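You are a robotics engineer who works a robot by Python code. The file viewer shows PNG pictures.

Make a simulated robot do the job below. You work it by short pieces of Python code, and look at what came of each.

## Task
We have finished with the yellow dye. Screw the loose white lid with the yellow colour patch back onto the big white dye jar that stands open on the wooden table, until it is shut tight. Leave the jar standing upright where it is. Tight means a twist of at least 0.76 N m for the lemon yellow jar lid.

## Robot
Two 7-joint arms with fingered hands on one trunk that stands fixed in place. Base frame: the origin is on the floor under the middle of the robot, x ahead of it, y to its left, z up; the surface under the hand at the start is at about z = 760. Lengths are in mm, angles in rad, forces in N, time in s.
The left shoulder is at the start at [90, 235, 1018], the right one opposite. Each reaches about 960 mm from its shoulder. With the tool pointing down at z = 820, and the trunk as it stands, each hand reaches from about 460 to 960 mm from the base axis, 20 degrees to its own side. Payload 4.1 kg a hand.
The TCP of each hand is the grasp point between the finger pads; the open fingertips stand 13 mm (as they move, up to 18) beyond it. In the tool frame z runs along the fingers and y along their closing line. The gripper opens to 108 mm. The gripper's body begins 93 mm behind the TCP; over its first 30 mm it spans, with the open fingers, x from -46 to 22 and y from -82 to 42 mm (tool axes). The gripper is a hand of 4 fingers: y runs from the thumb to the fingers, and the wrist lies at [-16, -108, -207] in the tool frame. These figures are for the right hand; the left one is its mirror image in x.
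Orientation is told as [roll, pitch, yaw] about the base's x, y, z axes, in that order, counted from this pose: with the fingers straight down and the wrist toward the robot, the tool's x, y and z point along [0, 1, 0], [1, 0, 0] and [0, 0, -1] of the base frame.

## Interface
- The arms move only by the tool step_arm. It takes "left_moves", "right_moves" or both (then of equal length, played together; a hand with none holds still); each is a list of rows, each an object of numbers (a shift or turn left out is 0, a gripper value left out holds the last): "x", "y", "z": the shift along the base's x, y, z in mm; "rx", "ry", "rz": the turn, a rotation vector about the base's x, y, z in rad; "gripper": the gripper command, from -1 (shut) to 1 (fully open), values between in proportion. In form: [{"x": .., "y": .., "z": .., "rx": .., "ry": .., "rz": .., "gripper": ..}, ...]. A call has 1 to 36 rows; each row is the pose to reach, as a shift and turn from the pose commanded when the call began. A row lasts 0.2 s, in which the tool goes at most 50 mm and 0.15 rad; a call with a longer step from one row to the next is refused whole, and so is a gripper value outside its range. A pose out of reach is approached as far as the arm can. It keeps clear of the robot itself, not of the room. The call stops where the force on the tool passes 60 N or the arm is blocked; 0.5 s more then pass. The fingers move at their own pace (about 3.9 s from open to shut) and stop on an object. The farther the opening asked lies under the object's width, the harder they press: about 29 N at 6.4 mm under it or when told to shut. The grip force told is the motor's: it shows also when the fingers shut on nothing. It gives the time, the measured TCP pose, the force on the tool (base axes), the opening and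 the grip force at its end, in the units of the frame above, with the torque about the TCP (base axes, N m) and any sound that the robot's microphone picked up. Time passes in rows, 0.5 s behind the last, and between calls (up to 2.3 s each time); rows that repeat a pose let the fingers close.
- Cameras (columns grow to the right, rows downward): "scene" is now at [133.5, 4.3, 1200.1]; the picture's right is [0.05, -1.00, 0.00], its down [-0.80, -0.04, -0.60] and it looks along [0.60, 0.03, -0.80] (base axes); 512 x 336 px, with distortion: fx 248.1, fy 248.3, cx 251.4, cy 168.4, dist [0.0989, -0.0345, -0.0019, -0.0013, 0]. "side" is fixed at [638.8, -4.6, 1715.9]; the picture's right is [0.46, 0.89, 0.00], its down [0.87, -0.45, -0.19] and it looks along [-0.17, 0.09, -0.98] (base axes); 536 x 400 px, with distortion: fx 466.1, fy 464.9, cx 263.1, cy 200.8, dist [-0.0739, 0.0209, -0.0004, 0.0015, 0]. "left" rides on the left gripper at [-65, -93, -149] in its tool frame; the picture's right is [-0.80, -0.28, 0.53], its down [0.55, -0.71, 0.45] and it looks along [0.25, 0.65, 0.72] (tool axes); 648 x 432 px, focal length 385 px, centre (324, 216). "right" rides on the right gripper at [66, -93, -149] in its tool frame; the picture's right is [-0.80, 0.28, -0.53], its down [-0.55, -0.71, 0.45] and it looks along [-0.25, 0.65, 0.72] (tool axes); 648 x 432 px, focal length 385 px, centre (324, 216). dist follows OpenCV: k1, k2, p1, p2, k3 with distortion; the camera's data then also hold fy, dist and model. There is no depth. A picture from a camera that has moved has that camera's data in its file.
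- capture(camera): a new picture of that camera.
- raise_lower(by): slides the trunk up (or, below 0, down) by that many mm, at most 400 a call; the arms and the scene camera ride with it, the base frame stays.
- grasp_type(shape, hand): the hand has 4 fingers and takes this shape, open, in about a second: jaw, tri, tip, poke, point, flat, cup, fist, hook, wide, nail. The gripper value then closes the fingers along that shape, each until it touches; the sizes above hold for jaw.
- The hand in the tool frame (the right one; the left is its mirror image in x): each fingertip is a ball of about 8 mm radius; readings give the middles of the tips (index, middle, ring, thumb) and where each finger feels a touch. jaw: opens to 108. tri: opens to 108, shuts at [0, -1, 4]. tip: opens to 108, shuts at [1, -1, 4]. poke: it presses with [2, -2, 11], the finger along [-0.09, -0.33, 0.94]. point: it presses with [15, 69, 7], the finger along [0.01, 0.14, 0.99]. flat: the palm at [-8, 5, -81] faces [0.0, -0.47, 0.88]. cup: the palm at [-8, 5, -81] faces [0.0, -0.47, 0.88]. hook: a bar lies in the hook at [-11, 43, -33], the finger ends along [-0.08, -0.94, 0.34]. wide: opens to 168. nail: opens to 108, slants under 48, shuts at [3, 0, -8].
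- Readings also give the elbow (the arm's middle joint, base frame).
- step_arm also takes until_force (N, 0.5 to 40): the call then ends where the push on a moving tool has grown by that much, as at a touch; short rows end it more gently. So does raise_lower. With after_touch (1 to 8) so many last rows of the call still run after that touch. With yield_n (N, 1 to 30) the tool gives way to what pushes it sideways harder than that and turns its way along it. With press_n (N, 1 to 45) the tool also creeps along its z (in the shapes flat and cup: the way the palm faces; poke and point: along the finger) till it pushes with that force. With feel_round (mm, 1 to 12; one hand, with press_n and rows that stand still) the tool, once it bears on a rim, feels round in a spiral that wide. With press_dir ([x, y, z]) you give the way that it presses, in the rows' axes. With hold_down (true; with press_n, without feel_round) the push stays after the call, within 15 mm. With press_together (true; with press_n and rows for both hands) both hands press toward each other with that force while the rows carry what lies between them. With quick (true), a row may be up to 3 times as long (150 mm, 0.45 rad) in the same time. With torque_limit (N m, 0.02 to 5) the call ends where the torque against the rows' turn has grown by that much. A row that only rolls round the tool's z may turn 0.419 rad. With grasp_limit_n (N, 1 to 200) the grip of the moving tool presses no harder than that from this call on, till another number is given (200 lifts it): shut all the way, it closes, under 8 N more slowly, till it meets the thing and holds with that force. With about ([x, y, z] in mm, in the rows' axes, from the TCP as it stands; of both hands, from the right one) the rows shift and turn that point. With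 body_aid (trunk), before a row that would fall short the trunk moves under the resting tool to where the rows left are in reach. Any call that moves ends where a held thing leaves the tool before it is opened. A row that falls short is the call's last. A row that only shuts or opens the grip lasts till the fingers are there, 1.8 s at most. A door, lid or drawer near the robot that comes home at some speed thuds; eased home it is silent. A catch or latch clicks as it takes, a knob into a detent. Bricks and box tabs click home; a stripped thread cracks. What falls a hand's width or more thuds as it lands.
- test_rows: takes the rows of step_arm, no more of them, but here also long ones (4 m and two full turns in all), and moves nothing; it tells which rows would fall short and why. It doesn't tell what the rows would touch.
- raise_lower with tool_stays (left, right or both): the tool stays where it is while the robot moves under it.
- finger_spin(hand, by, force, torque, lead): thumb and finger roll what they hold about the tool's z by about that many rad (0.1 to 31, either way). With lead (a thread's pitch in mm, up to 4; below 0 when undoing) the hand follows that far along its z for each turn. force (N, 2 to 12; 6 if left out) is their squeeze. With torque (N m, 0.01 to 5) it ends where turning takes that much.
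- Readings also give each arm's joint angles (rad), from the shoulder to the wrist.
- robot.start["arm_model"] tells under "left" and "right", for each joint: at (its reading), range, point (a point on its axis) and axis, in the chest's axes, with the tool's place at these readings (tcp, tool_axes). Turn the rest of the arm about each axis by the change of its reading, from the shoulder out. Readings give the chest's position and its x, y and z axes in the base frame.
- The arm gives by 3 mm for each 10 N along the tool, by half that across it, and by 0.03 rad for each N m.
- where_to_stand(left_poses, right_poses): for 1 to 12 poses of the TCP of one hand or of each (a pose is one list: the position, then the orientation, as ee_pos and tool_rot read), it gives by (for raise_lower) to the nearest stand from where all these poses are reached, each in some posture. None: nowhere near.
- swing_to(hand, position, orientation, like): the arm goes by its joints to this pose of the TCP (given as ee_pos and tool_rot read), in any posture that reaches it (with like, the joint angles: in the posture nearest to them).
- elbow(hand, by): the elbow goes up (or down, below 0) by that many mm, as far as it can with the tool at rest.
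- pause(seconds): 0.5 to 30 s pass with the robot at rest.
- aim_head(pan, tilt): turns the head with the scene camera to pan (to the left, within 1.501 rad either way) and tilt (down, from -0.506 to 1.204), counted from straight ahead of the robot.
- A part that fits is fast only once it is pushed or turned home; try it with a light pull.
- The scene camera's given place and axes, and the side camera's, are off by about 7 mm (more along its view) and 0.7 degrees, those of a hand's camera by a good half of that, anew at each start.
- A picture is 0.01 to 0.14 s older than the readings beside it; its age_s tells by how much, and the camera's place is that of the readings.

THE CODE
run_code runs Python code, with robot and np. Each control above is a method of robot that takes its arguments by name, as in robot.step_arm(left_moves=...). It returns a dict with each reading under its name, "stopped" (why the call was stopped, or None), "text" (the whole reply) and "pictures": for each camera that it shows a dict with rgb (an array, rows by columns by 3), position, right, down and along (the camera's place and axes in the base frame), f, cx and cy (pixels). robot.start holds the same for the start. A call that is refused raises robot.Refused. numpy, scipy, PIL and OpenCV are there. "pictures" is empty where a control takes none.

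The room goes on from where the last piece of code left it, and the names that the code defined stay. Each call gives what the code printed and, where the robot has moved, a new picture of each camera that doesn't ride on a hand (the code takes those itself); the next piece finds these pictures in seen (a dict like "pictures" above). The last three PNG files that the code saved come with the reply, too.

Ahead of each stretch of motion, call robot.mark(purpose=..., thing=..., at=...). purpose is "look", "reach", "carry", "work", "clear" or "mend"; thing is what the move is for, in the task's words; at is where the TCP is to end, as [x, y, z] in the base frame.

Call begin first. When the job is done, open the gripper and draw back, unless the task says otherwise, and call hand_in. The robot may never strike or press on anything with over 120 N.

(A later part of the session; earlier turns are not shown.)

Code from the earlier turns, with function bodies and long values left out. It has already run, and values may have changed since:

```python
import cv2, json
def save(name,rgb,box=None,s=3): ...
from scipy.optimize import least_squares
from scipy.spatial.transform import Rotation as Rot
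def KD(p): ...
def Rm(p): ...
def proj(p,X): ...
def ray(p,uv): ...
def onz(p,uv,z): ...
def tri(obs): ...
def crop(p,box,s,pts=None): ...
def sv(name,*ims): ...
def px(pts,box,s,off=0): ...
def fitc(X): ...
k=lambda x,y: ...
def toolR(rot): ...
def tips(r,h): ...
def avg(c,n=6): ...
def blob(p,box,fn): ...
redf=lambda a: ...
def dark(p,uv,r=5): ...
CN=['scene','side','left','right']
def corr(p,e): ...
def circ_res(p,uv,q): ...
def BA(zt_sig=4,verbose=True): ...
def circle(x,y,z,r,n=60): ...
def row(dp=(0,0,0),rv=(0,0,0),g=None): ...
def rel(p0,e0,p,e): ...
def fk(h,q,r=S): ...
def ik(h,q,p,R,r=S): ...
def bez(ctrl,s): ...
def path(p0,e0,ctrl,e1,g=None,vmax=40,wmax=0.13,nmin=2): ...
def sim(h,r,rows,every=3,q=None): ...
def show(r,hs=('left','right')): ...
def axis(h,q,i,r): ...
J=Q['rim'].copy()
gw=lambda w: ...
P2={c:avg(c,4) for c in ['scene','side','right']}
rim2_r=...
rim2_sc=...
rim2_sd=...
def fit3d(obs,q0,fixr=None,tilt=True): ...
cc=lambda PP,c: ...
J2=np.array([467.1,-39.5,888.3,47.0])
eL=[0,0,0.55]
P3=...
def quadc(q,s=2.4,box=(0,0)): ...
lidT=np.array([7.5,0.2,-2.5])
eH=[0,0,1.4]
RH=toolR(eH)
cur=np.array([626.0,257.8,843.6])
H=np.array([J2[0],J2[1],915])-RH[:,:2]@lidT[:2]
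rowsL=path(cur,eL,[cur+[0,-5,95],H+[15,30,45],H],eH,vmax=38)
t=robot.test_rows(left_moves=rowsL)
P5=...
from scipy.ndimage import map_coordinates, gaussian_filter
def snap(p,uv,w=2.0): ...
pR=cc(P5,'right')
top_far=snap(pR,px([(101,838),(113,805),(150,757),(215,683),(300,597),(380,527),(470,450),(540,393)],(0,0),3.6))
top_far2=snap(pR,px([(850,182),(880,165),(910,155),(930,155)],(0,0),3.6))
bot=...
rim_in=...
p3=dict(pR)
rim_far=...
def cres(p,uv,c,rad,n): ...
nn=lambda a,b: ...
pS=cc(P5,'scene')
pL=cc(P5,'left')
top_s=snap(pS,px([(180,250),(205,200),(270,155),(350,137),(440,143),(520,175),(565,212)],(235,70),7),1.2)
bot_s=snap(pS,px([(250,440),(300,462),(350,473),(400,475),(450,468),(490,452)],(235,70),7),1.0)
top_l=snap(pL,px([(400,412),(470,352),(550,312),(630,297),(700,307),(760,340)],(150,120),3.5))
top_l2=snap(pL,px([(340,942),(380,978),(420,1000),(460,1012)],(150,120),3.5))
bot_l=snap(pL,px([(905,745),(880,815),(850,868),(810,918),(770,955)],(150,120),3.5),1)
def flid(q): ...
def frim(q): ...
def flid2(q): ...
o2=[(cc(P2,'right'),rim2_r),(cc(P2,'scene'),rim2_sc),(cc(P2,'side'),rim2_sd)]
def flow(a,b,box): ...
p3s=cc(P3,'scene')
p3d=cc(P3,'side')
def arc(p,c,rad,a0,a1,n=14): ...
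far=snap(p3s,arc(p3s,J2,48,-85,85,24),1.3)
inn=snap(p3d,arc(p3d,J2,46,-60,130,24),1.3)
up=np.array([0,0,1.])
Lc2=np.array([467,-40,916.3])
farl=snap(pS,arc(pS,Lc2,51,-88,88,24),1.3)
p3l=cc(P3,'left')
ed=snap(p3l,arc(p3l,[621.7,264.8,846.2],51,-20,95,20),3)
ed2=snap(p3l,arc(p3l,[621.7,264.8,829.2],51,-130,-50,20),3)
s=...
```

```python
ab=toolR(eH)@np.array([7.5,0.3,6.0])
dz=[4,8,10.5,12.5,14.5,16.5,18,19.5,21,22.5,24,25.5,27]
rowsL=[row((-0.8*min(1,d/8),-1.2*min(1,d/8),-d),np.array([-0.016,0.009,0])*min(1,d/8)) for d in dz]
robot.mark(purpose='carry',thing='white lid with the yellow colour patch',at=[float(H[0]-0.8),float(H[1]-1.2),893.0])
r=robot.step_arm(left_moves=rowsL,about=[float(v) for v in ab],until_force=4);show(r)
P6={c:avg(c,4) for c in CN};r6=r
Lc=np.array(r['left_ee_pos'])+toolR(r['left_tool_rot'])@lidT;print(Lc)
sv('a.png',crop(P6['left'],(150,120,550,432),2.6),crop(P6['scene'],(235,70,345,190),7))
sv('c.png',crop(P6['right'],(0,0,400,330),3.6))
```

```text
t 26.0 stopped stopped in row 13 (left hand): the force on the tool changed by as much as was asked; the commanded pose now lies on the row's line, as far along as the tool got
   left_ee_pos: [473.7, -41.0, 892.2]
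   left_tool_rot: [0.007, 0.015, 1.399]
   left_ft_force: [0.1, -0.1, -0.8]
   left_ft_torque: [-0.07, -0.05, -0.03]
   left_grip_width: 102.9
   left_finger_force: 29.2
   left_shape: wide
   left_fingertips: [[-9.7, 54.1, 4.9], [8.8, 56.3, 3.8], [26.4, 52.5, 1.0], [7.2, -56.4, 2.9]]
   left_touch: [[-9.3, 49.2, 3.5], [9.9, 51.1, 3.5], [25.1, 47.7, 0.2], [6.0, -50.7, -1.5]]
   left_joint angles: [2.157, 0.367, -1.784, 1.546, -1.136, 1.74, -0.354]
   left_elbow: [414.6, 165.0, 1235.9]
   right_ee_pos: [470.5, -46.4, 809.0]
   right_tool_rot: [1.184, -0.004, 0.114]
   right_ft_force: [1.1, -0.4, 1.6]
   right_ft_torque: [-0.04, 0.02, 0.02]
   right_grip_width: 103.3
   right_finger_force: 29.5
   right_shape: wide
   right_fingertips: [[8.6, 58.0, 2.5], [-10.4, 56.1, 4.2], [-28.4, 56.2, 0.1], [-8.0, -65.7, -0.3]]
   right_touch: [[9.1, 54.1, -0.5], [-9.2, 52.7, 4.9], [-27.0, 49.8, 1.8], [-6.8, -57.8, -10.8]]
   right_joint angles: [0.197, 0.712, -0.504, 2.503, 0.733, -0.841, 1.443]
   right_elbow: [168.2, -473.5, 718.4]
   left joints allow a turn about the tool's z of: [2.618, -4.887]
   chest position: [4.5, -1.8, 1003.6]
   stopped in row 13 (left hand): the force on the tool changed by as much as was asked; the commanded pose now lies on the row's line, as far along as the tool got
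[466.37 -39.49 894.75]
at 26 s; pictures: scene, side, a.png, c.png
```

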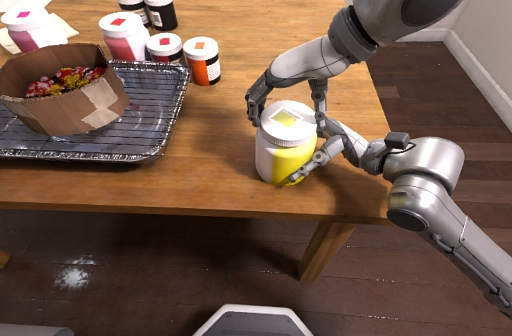

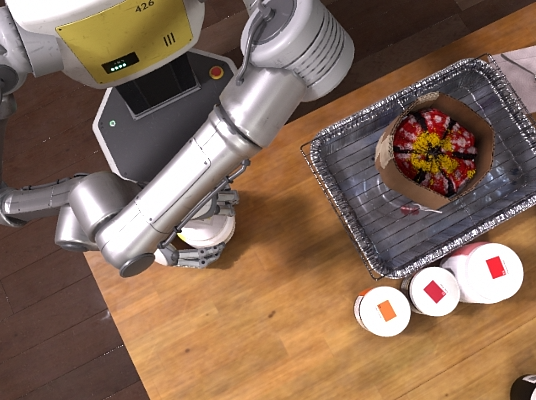

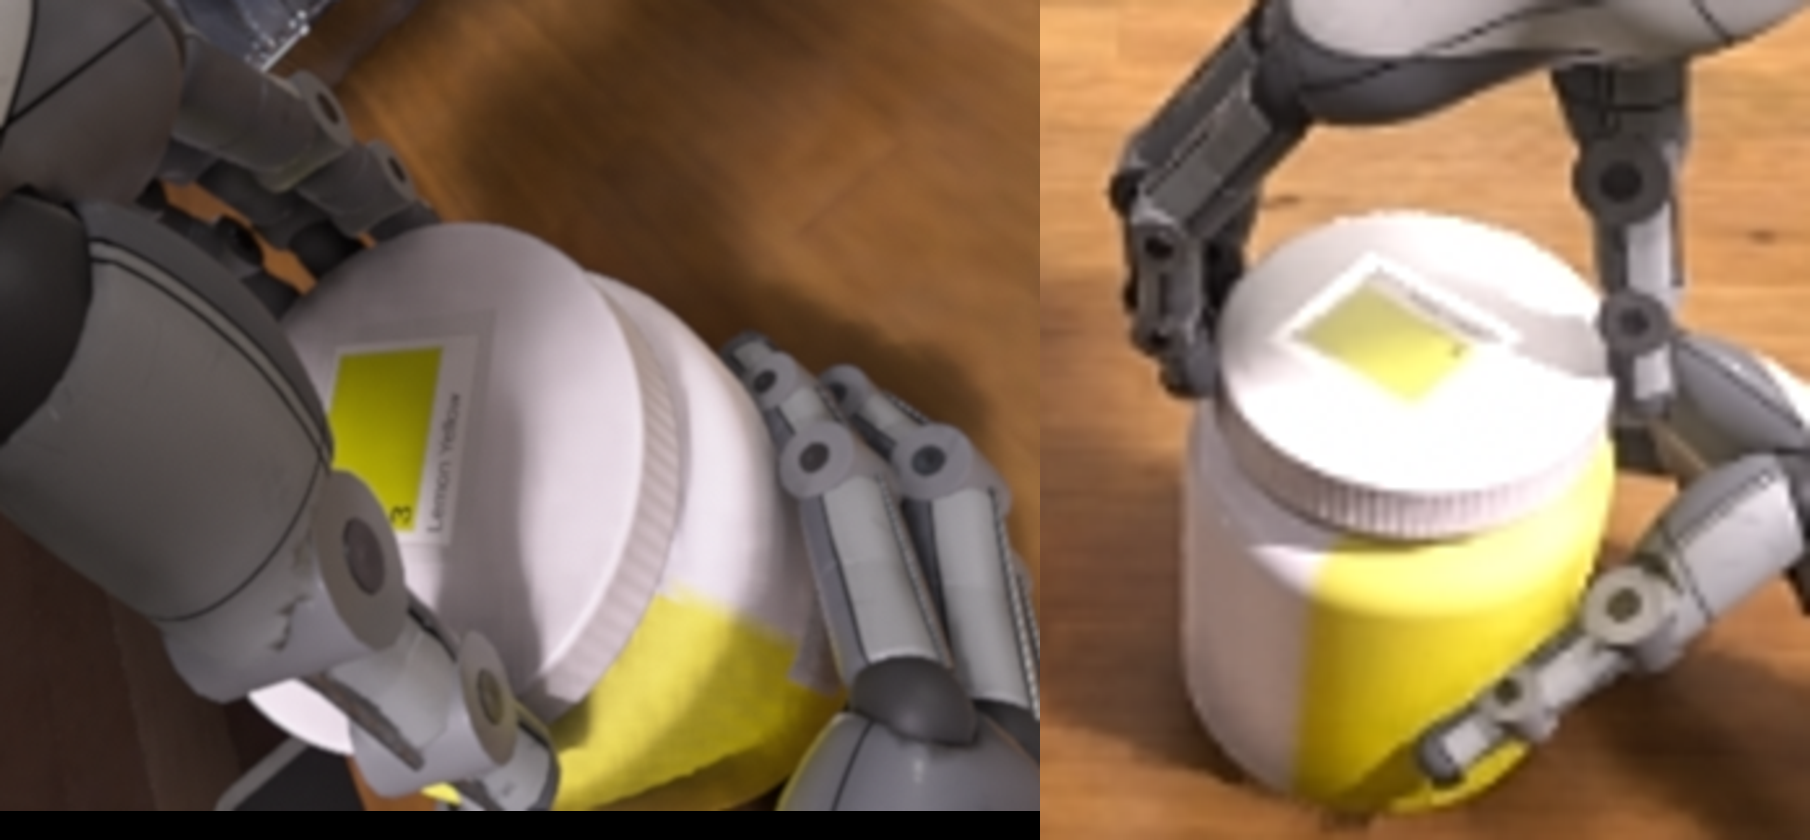

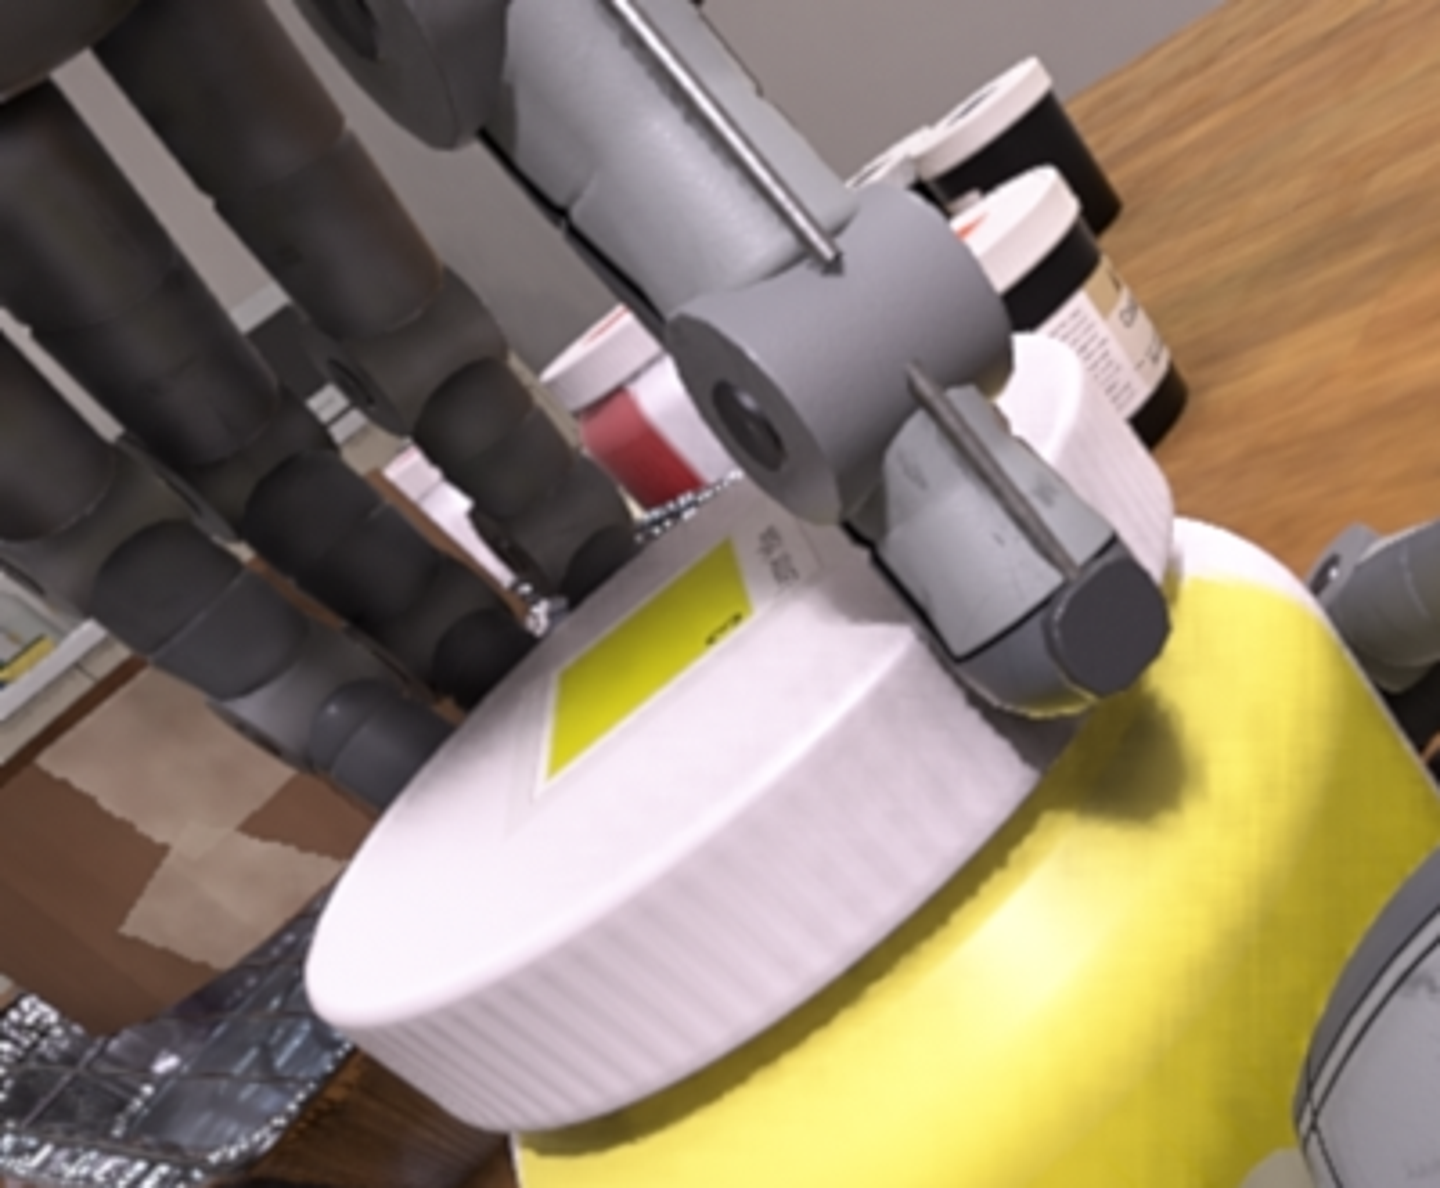

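```python
def turn_rows(total,step,ramp=True):
    a=[];x=0
    while x<total-1e-6:
        s=step*(0.5 if (ramp and not a) else 1);x=min(total,x+s);a.append(x)
    return [row(rv=(0,0,-v)) for v in a]
lidC=np.array([7.6,0.35,6.0])
ab=toolR(r['left_tool_rot'])@lidC
rowsL=turn_rows(2.6,0.141)
cen=np.array(r['left_ee_pos'])+ab
end=cen-Rot.from_rotvec([0,0,-2.6]).apply(ab)
tr_=[row(ab-Rot.from_rotvec([0,0,w['rz']]).apply(ab),(0,0,w['rz'])) for w in rowsL]
t=robot.test_rows(left_moves=tr_);print(len(rowsL),t['text'])
if 'every row' in t['text']:
    robot.mark(purpose='work',thing='white lid with the yellow colour patch',at=[float(v) for v in end])
    r=robot.step_arm(left_moves=rowsL,about=[float(v) for v in ab],press_n=5,torque_limit=0.45);show(r)
    P7={c:avg(c,4) for c in CN};r7=r
    Lc=np.array(r['left_ee_pos'])+toolR(r['left_tool_rot'])@lidT;print(Lc)
    sv('a.png',crop(P7['left'],(150,120,550,432),2.6),crop(P7['scene'],(235,70,345,190),7))
    sv('c.png',crop(P7['right'],(0,0,400,330),3.6))
```

```text
19 every row is in reach
left fingertips at the last pose, as now bent (base frame): [[470.0, -97.0, 885.0], [487.0, -92.0, 887.0], [503.0, -83.0, 891.0], [445.0, 13.0, 889.0]]
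t 30.4 stopped None
   left_ee_pos: [459.4, -42.5, 889.4]
   left_tool_rot: [0.007, 0.016, -1.2]
   left_ft_force: [-1.6, -0.1, 4.8]
   left_ft_torque: [-0.01, 0.02, 0.11]
   left_grip_width: 103.0
   left_finger_force: 28.6
   left_shape: wide
   left_fingertips: [[-9.7, 54.1, 4.9], [9.3, 56.2, 3.7], [26.4, 52.5, 1.0], [7.2, -56.4, 2.9]]
   left_touch: [[-8.4, 49.1, 3.7], [10.4, 51.2, 3.6], [25.3, 47.8, 0.1], [6.1, -50.4, -0.9]]
   left_joint angles: [1.805, 0.888, -1.482, 1.99, -1.456, 0.785, -2.826]
   left_elbow: [415.2, 387.3, 1161.9]
   right_ee_pos: [470.6, -45.8, 809.0]
   right_tool_rot: [1.185, -0.005, 0.108]
   right_ft_force: [1.0, -0.7, 1.6]
   right_ft_torque: [-0.07, 0.0, -0.13]
   right_grip_width: 99.4
   right_finger_force: 29.0
   right_shape: wide
   right_fingertips: [[8.6, 58.0, 2.5], [-10.4, 58.4, 4.0], [-28.4, 56.2, 0.1], [-8.0, -65.7, -0.3]]
   right_touch: [[9.2, 54.4, -0.6], [-9.4, 53.0, 4.6], [-26.7, 49.4, 2.0], [-5.4, -58.2, -11.2]]
   right_joint angles: [0.195, 0.709, -0.504, 2.503, 0.728, -0.843, 1.445]
   right_elbow: [168.4, -474.2, 714.9]
   left joints allow a turn about the tool's z of: [0.0, -6.283]
   chest position: [2.7, -0.5, 1004.6]
[466.46 -40.01 891.95]
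at 30 s; pictures: scene, side, a.png, c.png
```

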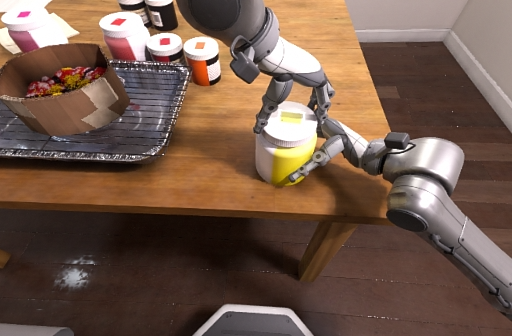

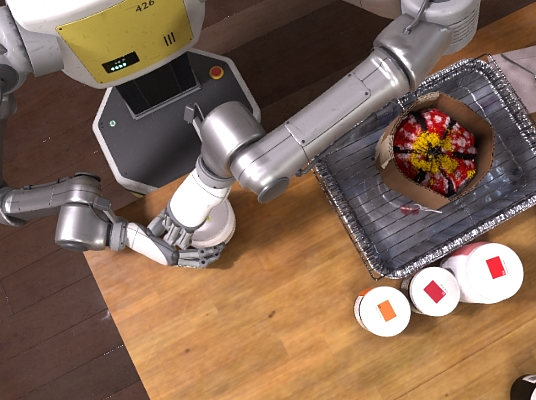

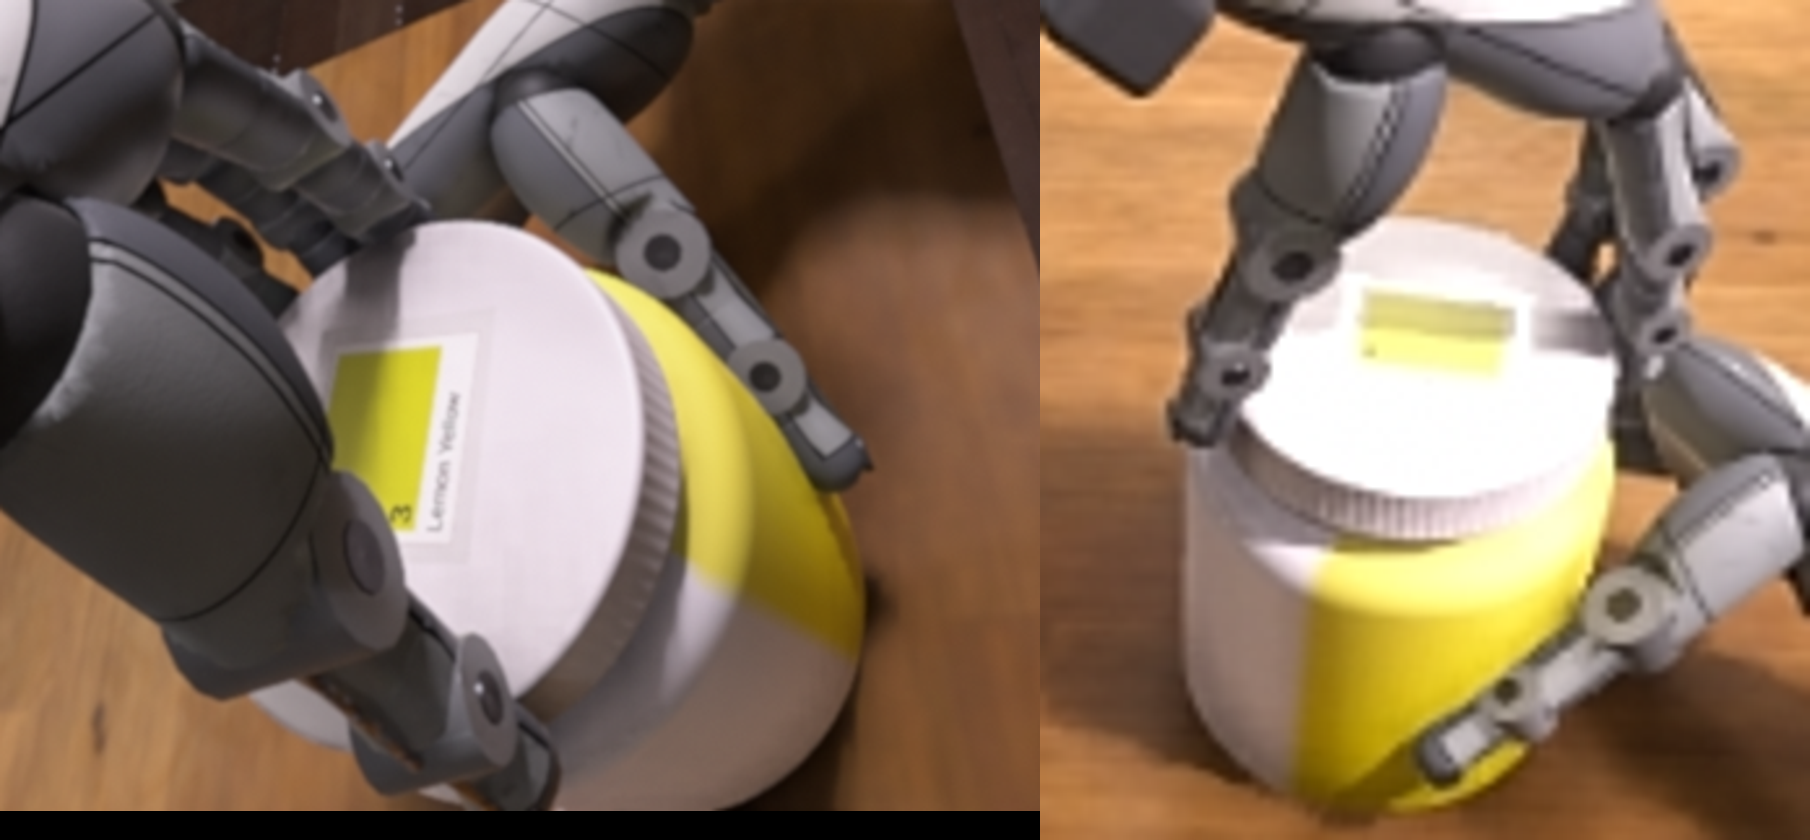

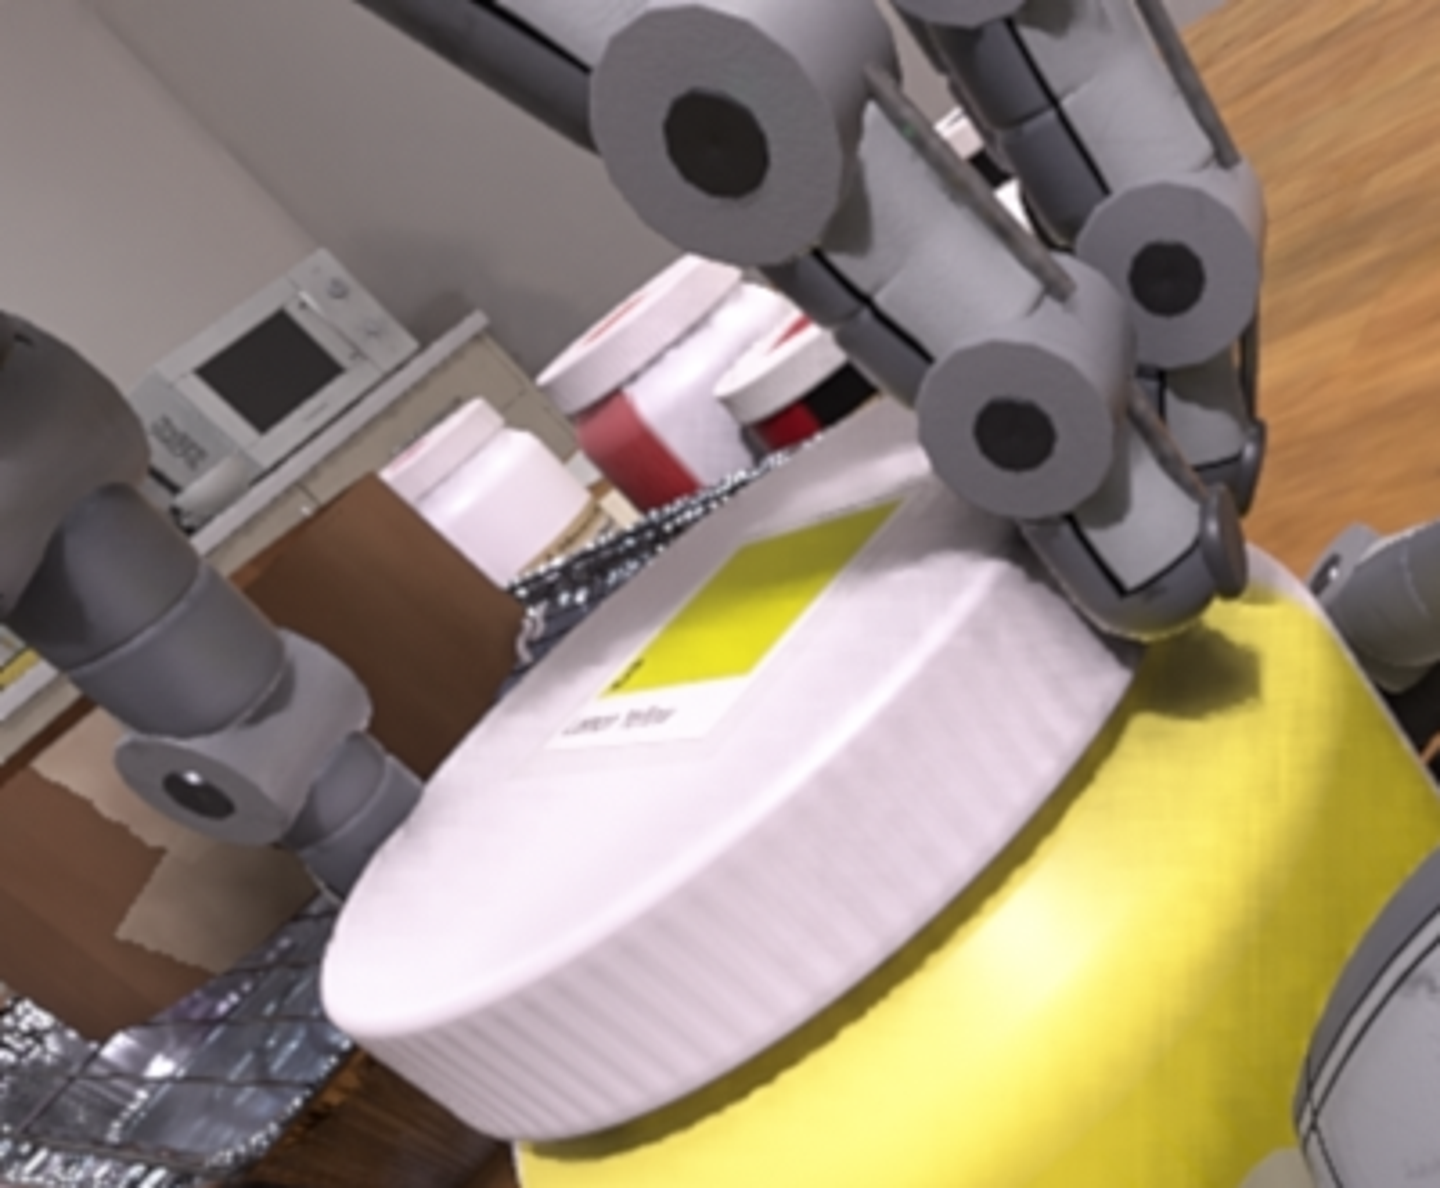

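```python
def rewind(r,total,dz=-0.5):
    ab=toolR(r['left_tool_rot'])@lidC
    n=int(np.ceil(total/0.146))
    rows=[row(g=gw(120))]+[row((0,0,dz*i/n),(0,0,total*i/n)) for i in range(1,n+1)]
    last=dict(rows[-1]);last['gripper']=gw(86)
    end=np.array(r['left_ee_pos'])+ab-Rot.from_rotvec([0,0,total]).apply(ab)+[0,0,dz]
    t=robot.test_rows(left_moves=[row(ab-Rot.from_rotvec([0,0,w['rz']]).apply(ab)+[0,0,w['z']],(0,0,w['rz'])) for w in rows]);print(t['text'])
    assert 'every row' in t['text']
    robot.mark(purpose='work',thing='white lid with the yellow colour patch',at=[float(v) for v in end])
    return robot.step_arm(left_moves=rows+[last],about=[float(v) for v in ab])
r=rewind(r,2.6);show(r)
P8={c:avg(c,4) for c in CN};r8=r
sv('a.png',crop(P8['left'],(150,120,550,432),2.6),crop(P8['scene'],(235,70,345,190),7))
sv('c.png',crop(P8['right'],(0,0,400,330),3.6))
```

```text
every row is in reach
left fingertips at the last pose, as now bent (base frame): [[492.0, 10.0, 881.0], [473.0, 15.0, 882.0], [456.0, 15.0, 886.0], [457.0, -97.0, 885.0]]
t 37.5 stopped None
   left_ee_pos: [473.8, -42.5, 887.6]
   left_tool_rot: [0.009, 0.018, 1.4]
   left_ft_force: [1.3, 0.1, 2.8]
   left_ft_torque: [-0.11, 0.04, 0.06]
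   left_grip_width: 102.3
   left_finger_force: 28.7
   left_shape: wide
   left_fingertips: [[-8.7, 54.5, 6.5], [10.6, 56.6, 4.3], [28.1, 54.4, 1.0], [7.2, -56.4, 2.9]]
   left_touch: [[-8.3, 48.7, -5.4], [10.1, 51.6, 5.0], [26.6, 48.9, 1.1], [6.4, -49.9, -4.0]]
   left_joint angles: [2.152, 0.361, -1.791, 1.546, -1.136, 1.73, -0.353]
   left_elbow: [412.9, 162.3, 1227.6]
   right_ee_pos: [470.2, -46.1, 808.9]
   right_tool_rot: [1.183, -0.003, 0.114]
   right_ft_force: [-0.8, 0.5, 0.8]
   right_ft_torque: [-0.07, 0.01, -0.03]
   right_grip_width: 98.9
   right_finger_force: 29.1
   right_shape: wide
   right_fingertips: [[8.6, 58.0, 2.5], [-9.4, 57.2, 4.1], [-27.7, 54.8, 0.3], [-8.0, -65.7, -0.3]]
   right_touch: [[8.9, 54.4, -0.5], [-9.3, 53.2, 4.8], [-26.8, 49.6, 1.6], [-6.1, -58.1, -11.3]]
   right_joint angles: [0.195, 0.709, -0.506, 2.503, 0.73, -0.841, 1.442]
   right_elbow: [175.7, -473.2, 717.3]
   left joints allow a turn about the tool's z of: [2.618, -4.887]
   chest position: [2.9, -0.7, 1004.5]
at 38 s; pictures: scene, side, a.png, c.png
```

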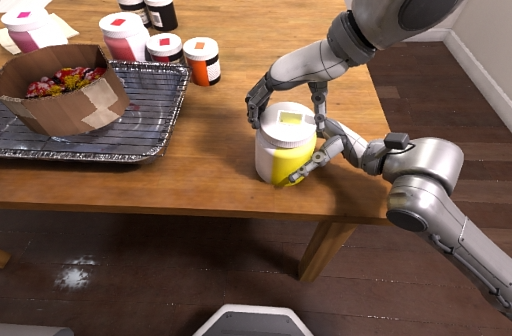

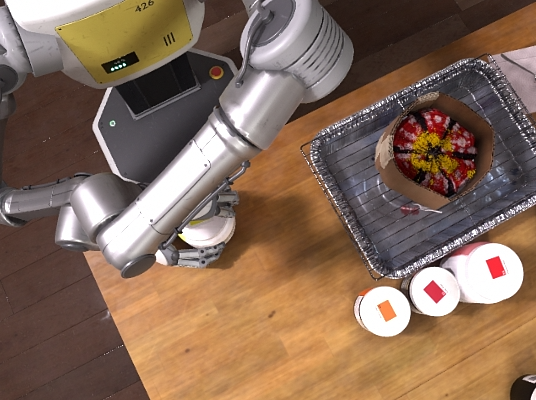

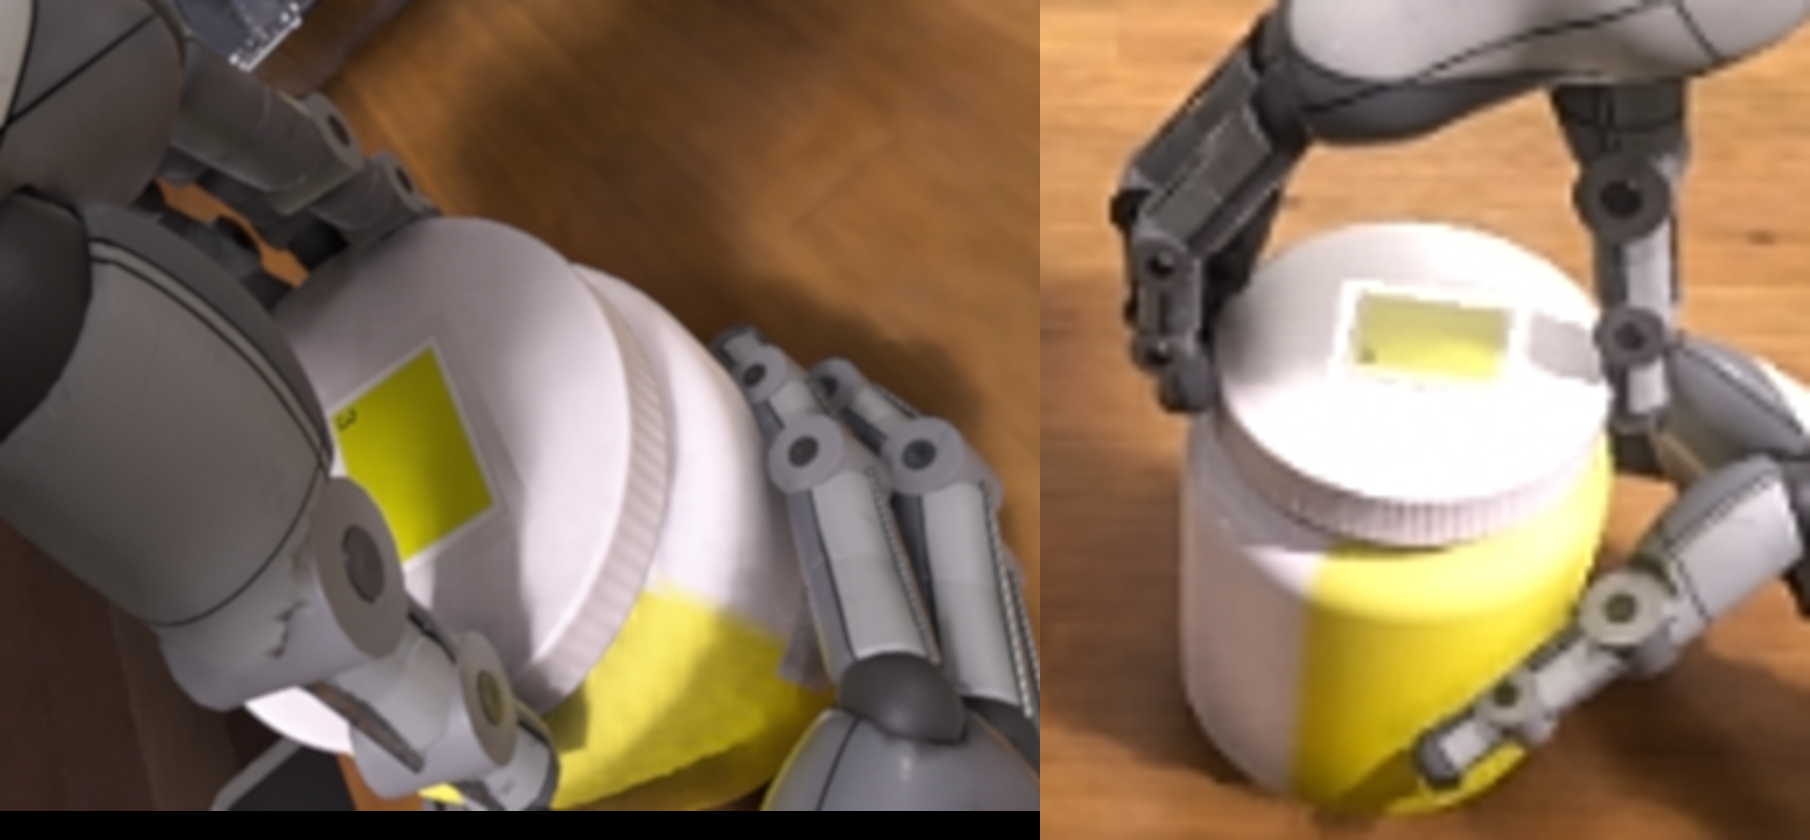

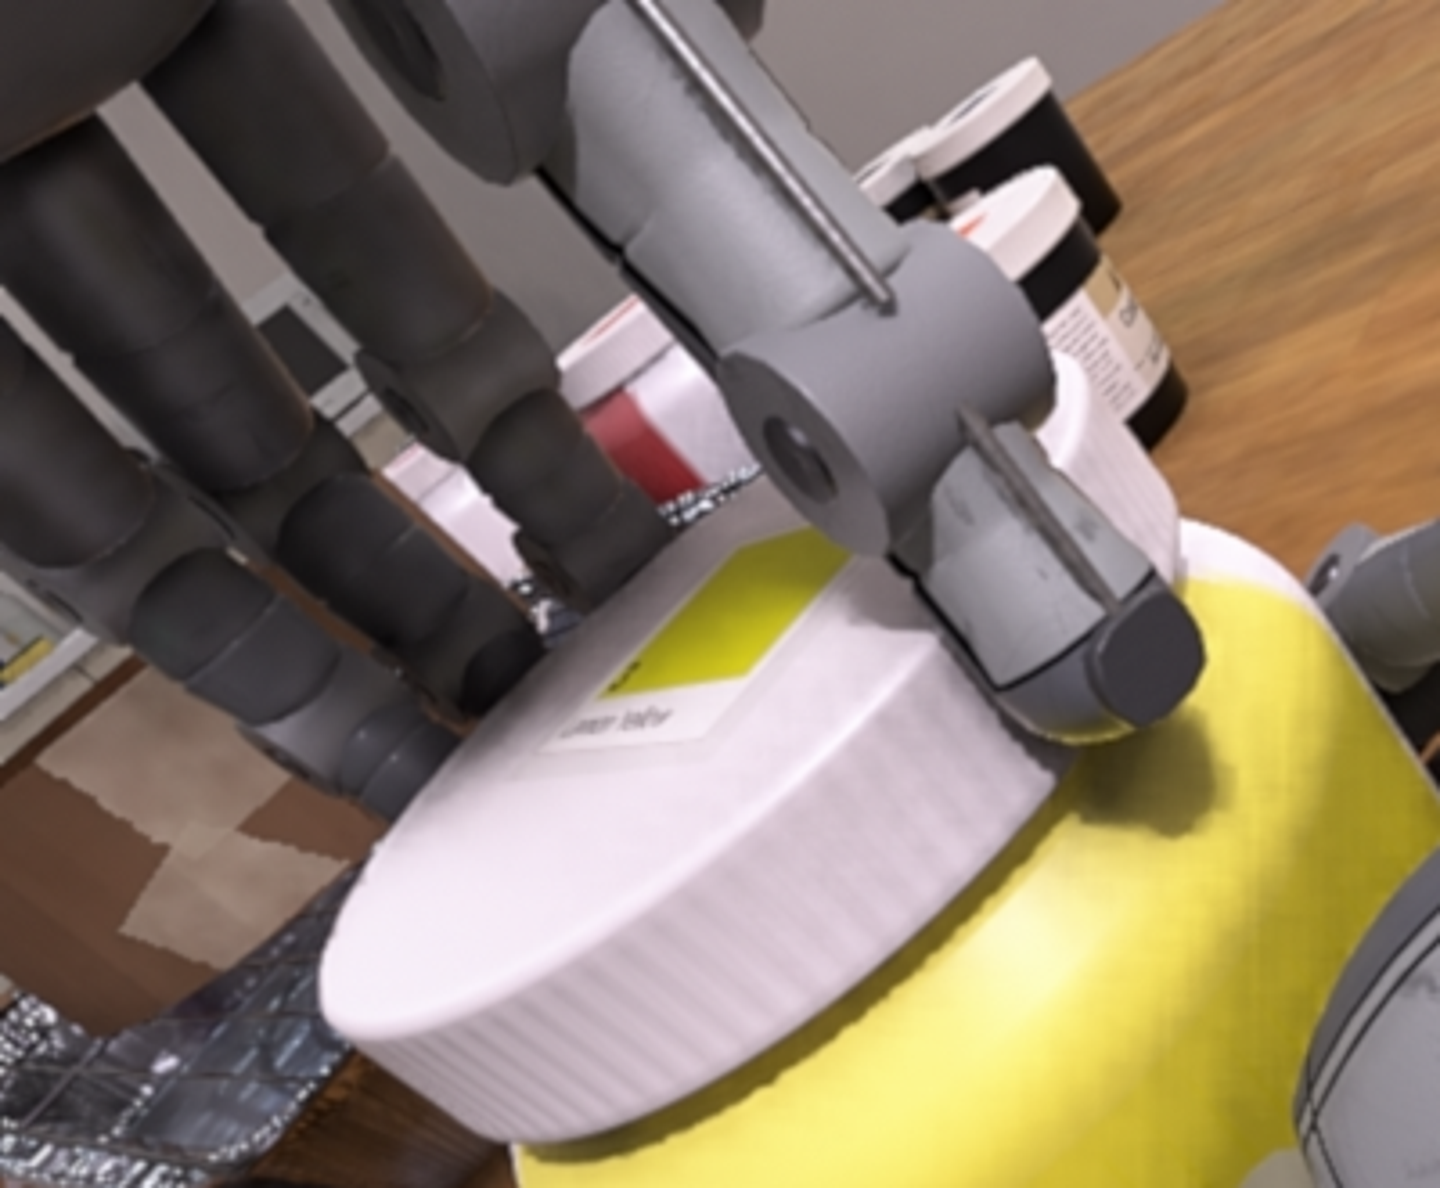

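```python
def screw(r,angles,tl,pn=5):
    ab=toolR(r['left_tool_rot'])@lidC
    rows=[row(rv=(0,0,-a)) for a in angles]
    end=np.array(r['left_ee_pos'])+ab-Rot.from_rotvec([0,0,-angles[-1]]).apply(ab)
    t=robot.test_rows(left_moves=[row(ab-Rot.from_rotvec([0,0,w['rz']]).apply(ab),(0,0,w['rz'])) for w in rows])
    assert 'every row' in t['text'],t['text']
    robot.mark(purpose='work',thing='white lid with the yellow colour patch',at=[float(v) for v in end])
    return robot.step_arm(left_moves=rows,about=[float(v) for v in ab],press_n=pn,torque_limit=tl)
ang=np.cumsum([0.07]+[0.14]*10+[0.11,0.09]+[0.062]*15);print(ang[-1],len(ang))
r=screw(r,ang,0.45);show(r)
P9={c:avg(c,4) for c in CN};r9=r
sv('a.png',crop(P9['left'],(150,120,550,432),2.6),crop(P9['scene'],(235,70,345,190),7))
sv('c.png',crop(P9['right'],(0,0,400,330),3.6))
```

```text
2.5999999999999996 28
t 43.6 stopped None
   left_ee_pos: [458.0, -42.5, 885.3]
   left_tool_rot: [0.008, 0.015, -1.193]
   left_ft_force: [-2.5, -2.5, 5.6]
   left_ft_torque: [0.12, -0.07, 0.1]
   left_grip_width: 105.3
   left_finger_force: 29.3
   left_shape: wide
   left_fingertips: [[-8.5, 54.2, 5.5], [10.4, 56.6, 3.9], [26.9, 54.3, 1.8], [7.2, -56.4, 2.9]]
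   left_touch: [[-7.5, 48.2, -3.1], [10.5, 51.4, 3.9], [25.2, 48.8, 0.7], [7.3, -50.1, -4.1]]
   left_joint angles: [1.812, 0.888, -1.503, 1.998, -1.471, 0.766, -2.806]
   left_elbow: [414.3, 385.2, 1165.5]
   right_ee_pos: [470.5, -46.3, 808.7]
   right_tool_rot: [1.182, -0.002, 0.108]
   right_ft_force: [2.2, 1.9, -0.7]
   right_ft_torque: [-0.03, 0.06, -0.17]
   right_grip_width: 99.4
   right_finger_force: 29.4
   right_shape: wide
   right_fingertips: [[8.6, 58.0, 2.5], [-8.7, 58.0, 3.9], [-28.0, 55.1, 0.7], [-8.0, -65.7, -0.3]]
   right_touch: [[8.4, 54.0, 0.4], [-9.5, 53.4, 5.4], [-27.5, 50.9, 2.5], [-5.6, -57.7, -10.6]]
   right_joint angles: [0.195, 0.709, -0.504, 2.503, 0.726, -0.843, 1.445]
   right_elbow: [175.7, -473.2, 717.3]
   left joints allow a turn about the tool's z of: [0.0, -6.283]
   chest position: [3.3, -0.5, 1005.1]
at 44 s; pictures: scene, side, a.png, c.png
```

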